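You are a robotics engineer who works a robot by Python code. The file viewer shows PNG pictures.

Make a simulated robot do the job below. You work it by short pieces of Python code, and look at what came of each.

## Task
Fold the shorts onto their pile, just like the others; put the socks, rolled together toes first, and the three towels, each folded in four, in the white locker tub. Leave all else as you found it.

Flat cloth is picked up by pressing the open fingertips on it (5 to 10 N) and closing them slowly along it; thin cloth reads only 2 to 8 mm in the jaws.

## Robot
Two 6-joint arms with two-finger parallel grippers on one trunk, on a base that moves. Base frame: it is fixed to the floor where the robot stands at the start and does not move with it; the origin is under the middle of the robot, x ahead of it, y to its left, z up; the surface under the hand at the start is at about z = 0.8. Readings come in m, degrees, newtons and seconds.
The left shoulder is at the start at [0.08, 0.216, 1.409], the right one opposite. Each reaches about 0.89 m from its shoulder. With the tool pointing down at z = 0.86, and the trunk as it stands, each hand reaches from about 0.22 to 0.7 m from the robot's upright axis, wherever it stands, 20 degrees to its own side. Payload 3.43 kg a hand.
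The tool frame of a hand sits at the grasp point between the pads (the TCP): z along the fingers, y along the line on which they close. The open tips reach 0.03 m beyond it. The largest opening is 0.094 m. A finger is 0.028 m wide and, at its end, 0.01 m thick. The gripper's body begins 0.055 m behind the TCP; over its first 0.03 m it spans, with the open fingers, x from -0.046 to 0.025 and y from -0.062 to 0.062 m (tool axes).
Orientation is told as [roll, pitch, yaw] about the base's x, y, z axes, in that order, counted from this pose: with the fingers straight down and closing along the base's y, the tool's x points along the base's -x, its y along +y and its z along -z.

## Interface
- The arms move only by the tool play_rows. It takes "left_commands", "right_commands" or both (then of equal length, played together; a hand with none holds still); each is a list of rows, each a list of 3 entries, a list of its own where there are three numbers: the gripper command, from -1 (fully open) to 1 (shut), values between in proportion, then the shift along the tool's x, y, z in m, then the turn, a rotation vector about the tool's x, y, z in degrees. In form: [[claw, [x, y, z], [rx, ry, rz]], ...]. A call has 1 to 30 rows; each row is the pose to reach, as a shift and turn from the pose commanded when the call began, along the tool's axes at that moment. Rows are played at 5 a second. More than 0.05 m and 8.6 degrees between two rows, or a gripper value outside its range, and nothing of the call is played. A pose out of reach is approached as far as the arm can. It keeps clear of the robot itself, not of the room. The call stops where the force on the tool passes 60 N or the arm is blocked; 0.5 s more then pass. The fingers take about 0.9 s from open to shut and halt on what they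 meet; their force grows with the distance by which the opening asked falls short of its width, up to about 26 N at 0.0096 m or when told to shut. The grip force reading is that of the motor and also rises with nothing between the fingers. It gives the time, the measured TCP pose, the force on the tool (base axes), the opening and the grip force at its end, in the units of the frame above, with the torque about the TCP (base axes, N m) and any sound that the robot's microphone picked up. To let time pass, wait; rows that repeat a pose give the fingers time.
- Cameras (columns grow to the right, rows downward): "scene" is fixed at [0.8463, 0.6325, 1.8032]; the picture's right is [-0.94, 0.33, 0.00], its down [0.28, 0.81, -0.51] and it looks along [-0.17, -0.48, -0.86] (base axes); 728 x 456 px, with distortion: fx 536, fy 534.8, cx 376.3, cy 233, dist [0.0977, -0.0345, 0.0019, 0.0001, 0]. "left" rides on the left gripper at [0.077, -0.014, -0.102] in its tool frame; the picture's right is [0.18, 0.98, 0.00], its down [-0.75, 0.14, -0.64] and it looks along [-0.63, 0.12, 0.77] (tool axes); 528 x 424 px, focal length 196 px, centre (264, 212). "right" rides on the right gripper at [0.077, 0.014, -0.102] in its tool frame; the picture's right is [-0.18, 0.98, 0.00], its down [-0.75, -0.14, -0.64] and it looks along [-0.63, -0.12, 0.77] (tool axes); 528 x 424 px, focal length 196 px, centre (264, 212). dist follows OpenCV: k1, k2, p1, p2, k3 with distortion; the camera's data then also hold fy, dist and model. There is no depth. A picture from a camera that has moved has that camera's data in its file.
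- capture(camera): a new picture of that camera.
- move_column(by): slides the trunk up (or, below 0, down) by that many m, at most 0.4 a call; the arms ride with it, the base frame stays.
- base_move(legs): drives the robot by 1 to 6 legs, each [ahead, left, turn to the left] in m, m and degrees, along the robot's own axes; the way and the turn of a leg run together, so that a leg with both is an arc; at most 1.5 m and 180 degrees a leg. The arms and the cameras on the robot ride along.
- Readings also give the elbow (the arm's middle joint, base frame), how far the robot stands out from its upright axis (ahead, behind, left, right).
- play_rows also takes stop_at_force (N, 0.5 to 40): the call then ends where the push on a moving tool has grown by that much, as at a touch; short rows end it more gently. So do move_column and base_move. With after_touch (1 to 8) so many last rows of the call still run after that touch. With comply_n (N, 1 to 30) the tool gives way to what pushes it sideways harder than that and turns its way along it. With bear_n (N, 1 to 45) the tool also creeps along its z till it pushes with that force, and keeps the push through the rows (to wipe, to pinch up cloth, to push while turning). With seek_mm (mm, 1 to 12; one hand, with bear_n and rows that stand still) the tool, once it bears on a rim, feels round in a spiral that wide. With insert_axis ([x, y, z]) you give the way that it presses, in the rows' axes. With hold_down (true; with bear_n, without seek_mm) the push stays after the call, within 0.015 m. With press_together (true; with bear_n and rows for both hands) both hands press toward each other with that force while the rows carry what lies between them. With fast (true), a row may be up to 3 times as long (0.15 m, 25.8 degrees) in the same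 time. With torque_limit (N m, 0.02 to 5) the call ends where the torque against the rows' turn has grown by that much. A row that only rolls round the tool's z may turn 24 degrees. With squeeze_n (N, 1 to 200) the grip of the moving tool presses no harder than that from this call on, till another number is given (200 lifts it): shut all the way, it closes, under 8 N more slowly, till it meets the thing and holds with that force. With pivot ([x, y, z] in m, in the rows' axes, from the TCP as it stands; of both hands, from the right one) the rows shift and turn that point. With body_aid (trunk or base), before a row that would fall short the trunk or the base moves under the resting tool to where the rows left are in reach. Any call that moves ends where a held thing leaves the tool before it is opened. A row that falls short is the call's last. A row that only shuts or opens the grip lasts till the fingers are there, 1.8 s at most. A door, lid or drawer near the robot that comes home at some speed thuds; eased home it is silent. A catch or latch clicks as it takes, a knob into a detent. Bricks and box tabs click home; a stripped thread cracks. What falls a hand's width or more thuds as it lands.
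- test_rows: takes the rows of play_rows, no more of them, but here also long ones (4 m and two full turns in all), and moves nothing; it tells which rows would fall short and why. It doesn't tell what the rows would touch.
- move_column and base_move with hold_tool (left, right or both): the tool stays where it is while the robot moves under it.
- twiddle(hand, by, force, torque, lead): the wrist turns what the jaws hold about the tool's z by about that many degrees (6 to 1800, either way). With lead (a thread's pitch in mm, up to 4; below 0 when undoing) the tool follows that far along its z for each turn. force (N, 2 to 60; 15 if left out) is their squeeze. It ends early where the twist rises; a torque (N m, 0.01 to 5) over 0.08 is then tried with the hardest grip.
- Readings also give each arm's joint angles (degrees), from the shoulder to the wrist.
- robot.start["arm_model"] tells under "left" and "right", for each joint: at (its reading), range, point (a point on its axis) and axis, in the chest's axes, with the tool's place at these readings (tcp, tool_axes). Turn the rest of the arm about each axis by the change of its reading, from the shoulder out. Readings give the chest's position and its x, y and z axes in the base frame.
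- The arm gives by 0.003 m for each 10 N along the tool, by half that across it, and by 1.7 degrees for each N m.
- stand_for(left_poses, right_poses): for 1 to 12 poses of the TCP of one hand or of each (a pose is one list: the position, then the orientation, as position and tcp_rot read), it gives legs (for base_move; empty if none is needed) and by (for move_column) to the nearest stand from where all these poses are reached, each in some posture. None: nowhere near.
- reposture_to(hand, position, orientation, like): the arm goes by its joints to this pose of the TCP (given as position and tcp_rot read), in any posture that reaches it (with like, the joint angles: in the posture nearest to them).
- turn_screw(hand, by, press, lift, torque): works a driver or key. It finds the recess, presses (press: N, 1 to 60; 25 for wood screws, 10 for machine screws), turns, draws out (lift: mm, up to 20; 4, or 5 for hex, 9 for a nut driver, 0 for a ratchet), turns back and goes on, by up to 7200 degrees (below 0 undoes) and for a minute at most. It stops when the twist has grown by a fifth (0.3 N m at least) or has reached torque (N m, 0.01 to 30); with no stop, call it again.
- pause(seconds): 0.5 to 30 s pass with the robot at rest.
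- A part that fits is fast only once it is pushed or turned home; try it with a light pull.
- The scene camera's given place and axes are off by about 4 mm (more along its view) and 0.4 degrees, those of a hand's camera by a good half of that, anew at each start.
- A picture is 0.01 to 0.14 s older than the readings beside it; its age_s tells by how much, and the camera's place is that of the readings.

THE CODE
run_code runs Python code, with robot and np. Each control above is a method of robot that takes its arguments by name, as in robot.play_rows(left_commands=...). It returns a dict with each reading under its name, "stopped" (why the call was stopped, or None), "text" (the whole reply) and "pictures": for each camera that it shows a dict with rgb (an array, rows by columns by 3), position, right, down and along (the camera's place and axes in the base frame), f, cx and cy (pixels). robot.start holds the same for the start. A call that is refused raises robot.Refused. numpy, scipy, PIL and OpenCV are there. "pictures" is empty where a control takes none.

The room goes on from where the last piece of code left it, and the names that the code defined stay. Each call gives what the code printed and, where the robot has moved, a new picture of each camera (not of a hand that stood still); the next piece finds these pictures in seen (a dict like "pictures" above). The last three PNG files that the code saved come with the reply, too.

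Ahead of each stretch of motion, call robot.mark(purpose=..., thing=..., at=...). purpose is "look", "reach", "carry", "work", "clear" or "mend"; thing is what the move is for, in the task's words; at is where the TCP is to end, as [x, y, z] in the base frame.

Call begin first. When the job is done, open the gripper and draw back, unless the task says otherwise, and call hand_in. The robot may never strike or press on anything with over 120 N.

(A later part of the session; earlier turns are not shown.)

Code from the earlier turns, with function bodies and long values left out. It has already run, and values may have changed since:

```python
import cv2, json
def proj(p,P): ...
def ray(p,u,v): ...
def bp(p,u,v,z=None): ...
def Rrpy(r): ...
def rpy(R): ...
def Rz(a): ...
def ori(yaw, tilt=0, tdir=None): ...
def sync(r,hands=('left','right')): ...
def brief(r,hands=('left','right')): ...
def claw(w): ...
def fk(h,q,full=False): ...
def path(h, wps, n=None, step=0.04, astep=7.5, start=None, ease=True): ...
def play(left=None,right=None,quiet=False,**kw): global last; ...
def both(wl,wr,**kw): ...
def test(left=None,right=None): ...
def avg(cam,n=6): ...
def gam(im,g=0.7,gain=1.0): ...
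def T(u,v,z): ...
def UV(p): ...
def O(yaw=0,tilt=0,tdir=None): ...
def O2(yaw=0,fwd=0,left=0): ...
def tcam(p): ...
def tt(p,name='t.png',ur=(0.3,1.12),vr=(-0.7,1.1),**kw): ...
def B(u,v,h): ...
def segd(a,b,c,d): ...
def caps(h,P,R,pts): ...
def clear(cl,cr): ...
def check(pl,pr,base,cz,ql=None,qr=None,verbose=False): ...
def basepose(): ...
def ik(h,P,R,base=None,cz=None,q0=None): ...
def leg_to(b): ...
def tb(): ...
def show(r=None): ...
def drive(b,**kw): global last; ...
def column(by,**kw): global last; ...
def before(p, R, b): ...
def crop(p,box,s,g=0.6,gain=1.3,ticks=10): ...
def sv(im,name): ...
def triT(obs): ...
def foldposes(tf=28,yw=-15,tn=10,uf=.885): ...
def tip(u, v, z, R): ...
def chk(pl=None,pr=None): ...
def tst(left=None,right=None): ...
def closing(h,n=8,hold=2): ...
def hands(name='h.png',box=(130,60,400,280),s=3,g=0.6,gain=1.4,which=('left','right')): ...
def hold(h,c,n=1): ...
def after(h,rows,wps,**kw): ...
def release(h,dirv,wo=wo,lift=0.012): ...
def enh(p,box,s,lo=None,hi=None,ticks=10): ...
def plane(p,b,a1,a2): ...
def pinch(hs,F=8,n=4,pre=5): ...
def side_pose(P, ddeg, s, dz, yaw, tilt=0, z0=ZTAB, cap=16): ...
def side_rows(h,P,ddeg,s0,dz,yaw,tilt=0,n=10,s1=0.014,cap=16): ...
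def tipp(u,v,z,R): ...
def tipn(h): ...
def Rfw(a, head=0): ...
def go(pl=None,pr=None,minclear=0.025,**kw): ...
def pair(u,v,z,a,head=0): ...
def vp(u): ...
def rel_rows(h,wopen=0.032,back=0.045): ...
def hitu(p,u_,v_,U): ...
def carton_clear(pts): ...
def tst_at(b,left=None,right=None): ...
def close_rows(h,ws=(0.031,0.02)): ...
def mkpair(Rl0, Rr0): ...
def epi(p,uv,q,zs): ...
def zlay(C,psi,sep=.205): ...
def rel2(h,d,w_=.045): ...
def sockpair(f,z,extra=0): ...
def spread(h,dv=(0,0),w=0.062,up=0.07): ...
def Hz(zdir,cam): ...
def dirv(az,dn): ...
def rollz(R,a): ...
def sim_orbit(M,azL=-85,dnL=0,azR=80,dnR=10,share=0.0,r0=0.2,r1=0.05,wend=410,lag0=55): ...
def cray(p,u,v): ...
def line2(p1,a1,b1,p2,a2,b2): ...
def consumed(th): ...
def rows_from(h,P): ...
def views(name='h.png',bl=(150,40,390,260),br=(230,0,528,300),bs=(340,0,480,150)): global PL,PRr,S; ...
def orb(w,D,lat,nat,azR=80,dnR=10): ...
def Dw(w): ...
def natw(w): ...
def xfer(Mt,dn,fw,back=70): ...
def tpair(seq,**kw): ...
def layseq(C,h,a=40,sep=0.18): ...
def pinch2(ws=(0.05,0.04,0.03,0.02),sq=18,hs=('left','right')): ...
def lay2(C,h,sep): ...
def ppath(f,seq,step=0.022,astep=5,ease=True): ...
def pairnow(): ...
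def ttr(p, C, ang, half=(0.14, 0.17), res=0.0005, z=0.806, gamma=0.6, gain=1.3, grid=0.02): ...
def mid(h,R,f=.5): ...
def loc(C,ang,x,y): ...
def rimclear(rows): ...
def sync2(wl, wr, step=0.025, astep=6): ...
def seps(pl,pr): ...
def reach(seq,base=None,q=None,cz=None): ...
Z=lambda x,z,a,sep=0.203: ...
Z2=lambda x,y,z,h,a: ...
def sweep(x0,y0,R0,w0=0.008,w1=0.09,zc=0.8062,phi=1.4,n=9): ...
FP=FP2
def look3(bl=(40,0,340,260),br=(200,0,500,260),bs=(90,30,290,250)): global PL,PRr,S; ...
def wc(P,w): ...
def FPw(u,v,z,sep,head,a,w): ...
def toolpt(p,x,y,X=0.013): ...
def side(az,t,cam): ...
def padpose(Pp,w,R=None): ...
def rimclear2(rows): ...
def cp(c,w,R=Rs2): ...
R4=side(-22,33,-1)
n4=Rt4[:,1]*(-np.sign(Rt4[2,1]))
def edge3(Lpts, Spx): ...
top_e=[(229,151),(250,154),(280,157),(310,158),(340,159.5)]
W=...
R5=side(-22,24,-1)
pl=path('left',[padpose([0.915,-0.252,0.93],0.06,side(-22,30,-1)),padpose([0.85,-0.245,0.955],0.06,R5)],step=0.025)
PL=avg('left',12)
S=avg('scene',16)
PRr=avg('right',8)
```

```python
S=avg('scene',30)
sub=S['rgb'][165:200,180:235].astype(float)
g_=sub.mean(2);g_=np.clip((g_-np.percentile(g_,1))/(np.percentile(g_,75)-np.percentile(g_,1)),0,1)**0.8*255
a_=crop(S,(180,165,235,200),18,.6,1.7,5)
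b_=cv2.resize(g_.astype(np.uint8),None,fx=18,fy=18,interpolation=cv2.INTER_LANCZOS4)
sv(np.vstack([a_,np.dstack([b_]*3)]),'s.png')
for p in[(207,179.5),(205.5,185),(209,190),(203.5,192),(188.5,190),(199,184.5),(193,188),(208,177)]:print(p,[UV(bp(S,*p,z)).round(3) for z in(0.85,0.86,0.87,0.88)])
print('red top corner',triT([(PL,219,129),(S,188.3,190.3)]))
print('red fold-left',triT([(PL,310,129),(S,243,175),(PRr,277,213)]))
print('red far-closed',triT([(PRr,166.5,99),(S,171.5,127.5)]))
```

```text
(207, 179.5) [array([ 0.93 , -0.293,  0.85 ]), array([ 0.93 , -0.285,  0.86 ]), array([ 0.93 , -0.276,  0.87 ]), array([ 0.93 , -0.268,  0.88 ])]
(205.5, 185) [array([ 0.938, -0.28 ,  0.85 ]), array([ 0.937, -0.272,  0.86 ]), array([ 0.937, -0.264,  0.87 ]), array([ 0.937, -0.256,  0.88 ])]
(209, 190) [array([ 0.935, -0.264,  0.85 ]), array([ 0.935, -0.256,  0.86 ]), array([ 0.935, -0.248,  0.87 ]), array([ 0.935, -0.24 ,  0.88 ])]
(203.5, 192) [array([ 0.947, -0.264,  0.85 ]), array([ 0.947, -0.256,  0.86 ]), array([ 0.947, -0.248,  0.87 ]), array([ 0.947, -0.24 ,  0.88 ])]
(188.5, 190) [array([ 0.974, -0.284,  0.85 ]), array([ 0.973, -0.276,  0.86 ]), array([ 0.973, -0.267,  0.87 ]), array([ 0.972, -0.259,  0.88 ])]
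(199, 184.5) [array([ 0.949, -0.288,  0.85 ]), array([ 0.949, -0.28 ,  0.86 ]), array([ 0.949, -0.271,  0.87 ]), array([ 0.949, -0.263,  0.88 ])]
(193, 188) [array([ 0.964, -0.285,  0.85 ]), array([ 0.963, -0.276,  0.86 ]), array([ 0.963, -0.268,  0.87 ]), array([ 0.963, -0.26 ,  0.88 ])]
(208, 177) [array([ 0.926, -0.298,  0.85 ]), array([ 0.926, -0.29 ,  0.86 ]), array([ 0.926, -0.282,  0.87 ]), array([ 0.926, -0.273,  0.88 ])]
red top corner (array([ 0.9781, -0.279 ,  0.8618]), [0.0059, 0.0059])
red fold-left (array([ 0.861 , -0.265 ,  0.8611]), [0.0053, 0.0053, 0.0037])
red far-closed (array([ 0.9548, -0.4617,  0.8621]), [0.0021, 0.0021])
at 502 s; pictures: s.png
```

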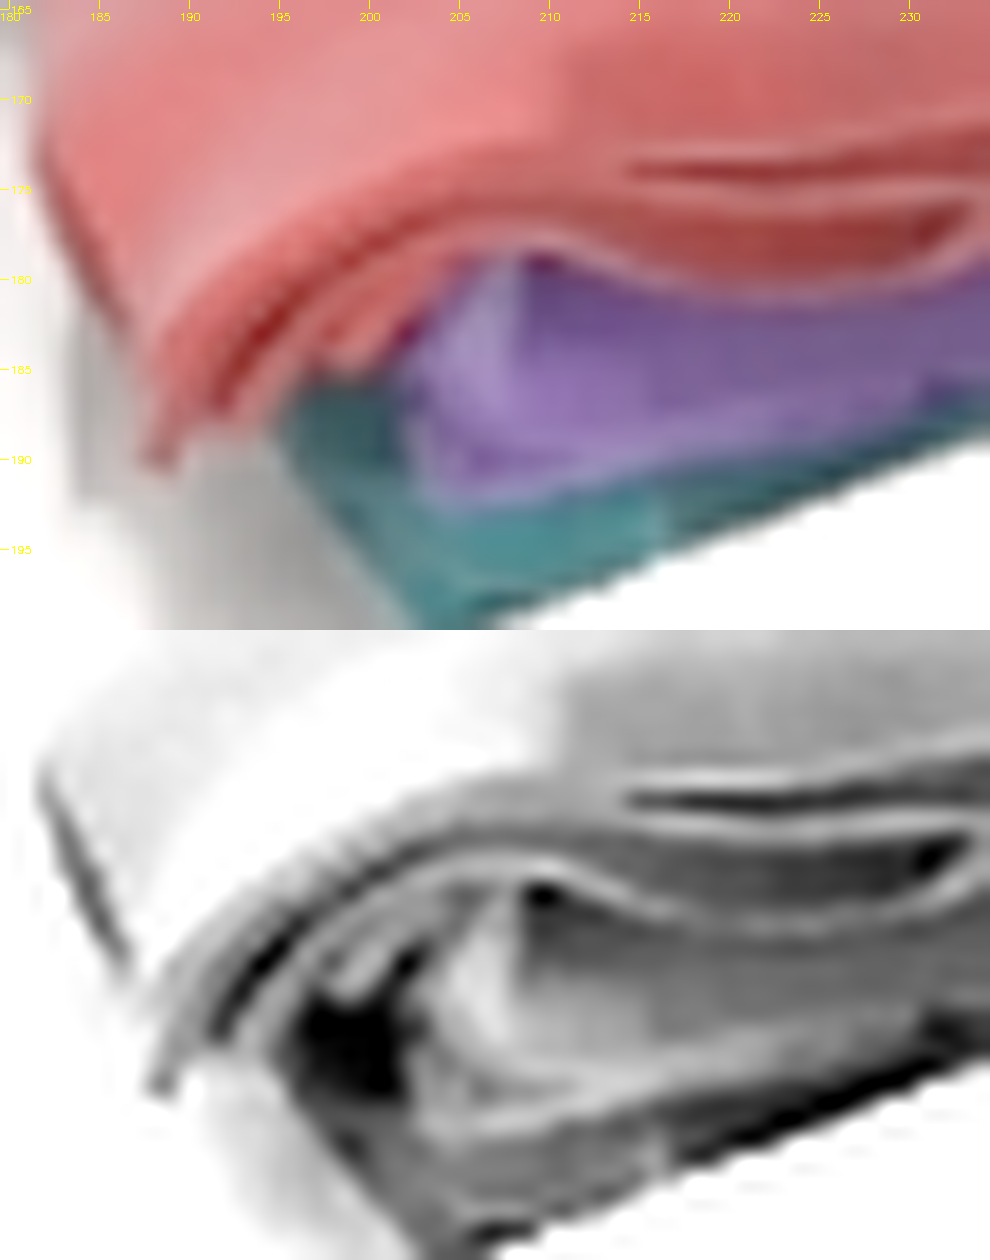

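```python
RL=side(-15,28,-1);Rr_=FP(0.7,-0.4,0.97,0.128,0,24)[1][1]
mL=mid('left',RL,.5);mR=mid('right',Rr_,.6)
wl=[(tipp(0.80,-0.215,0.985,mL),mL,-0.7),(tipp(0.70,-0.13,0.99,RL),RL,-1.0)]
wr=[(tipp(0.785,-0.435,0.98,mR),mR,-0.6),(tipp(0.69,-0.44,0.985,Rr_),Rr_,-1.0)]
pl,pr=sync2(wl,wr,step=0.03)
robot.mark(purpose='clear',thing='white locker tub',at=list(map(float,pl[-1][0])))
go(pl,pr)
S=avg('scene',12);PL=avg('left',6);PRr=avg('right',6)
sv(crop(S,(95,50,290,250),5,.6,1.4,20),'s.png')
sv(np.hstack([gam(PL['rgb'],.55,1.4),gam(PRr['rgb'],.55,1.4)]),'l.png')
```

```text
rows 8 ik err L/R 0.0 0.0 min clear 0.071 at 0
t 504.3 stopped: None base [0.2475, -0.2063, 7.7] chest [0.2488, -0.2106, 1.3632]
  left [0.6965, -0.0255, 1.0162] [-27.8, 0.0, 83.2] F [0.4, 0.8, -0.4] open 0.094 gf 0.1 q [-13.3, 2.3, 0.0, 131.9, 0.7, -106.5, 88.9]
  right [0.7339, -0.343, 1.0121] [-24.4, -9.0, 102.4] F [0.5, 0.5, 0.0] open 0.0938 gf 0.0 q [3.6, 1.5, 0.0, 132.7, 12.2, -110.3, -89.3]
  > left joints allow a turn about the tool's z of: [260.0, -80.0]
  > right joints allow a turn about the tool's z of: [260.0, -80.0]
  > stops so far: 1
base(table) [ 0.216 -0.244 -0.208] cz 1.3632 | left uvz [ 0.6856 -0.1252  1.0162] open 0.094 | right uvz [ 0.6771 -0.4448  1.0121] open 0.0938
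at 504 s; pictures: scene, right, left, s.png, l.png
```

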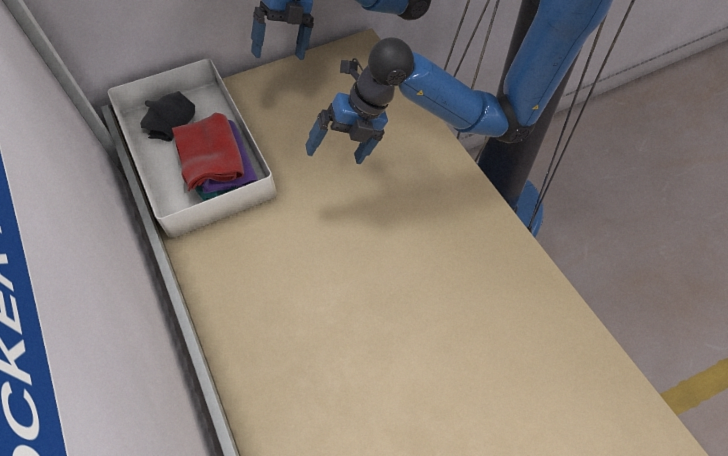

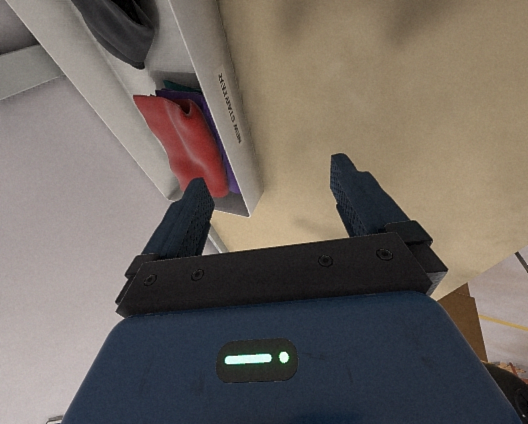

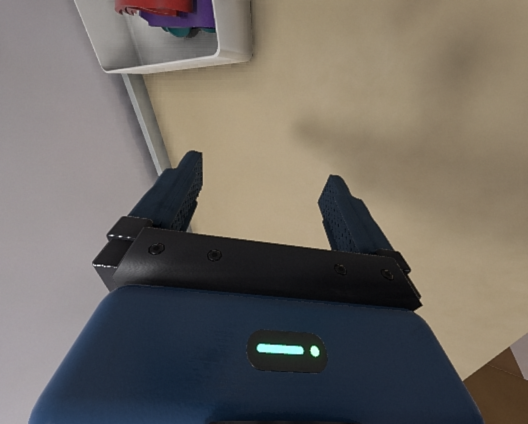

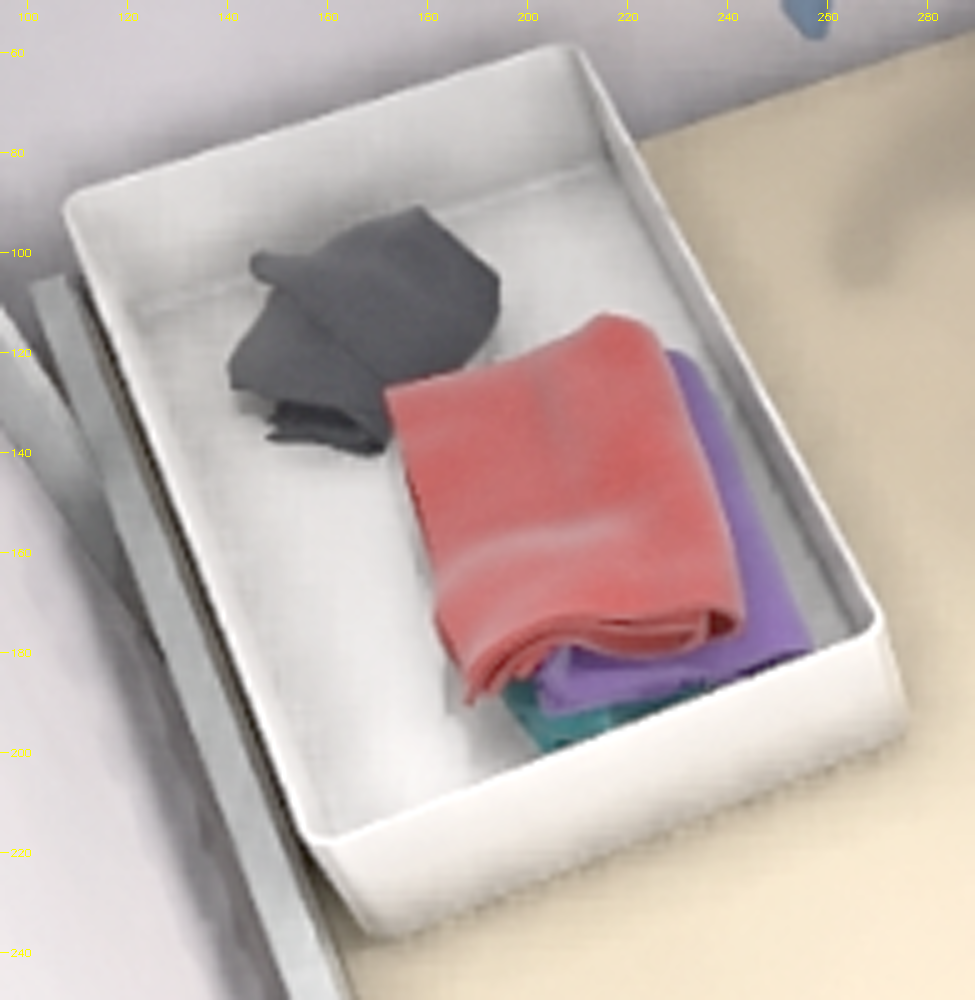

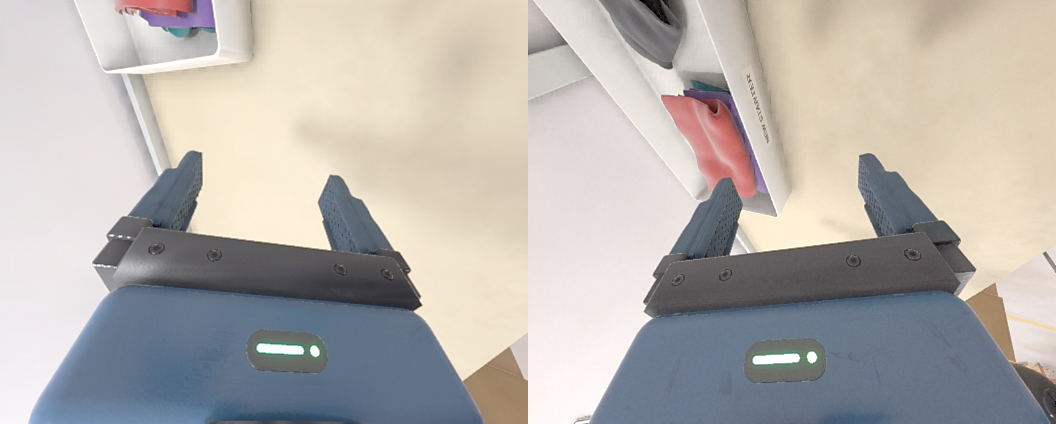

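```python
S_start=robot.start['pictures']['scene']
sv(np.hstack([crop(S_start,(90,45,295,250),3.5,.6,1.4,20),crop(S,(90,45,295,250),3.5,.6,1.4,20)]),'s.png')
```

```text
at 504 s; pictures: s.png
```

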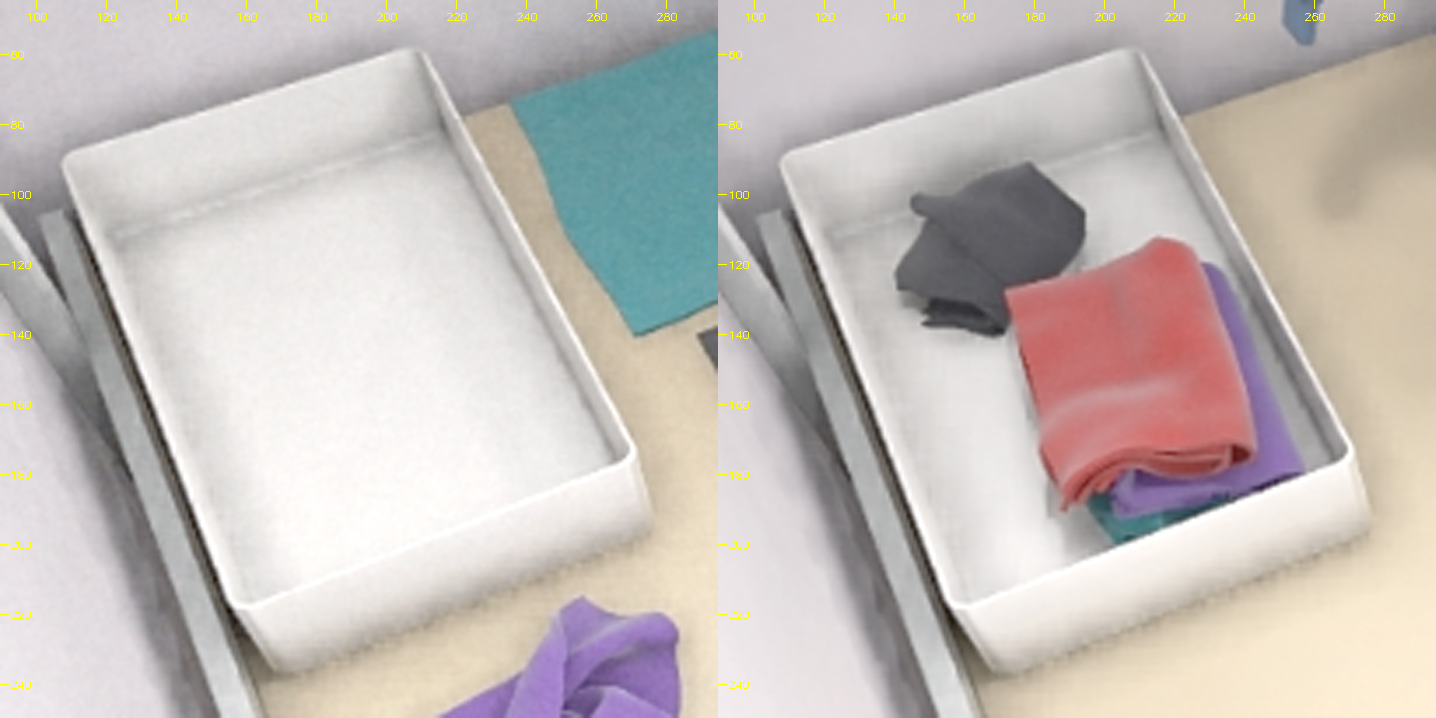

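Request:
hand_in()

```text
Handed in.
```

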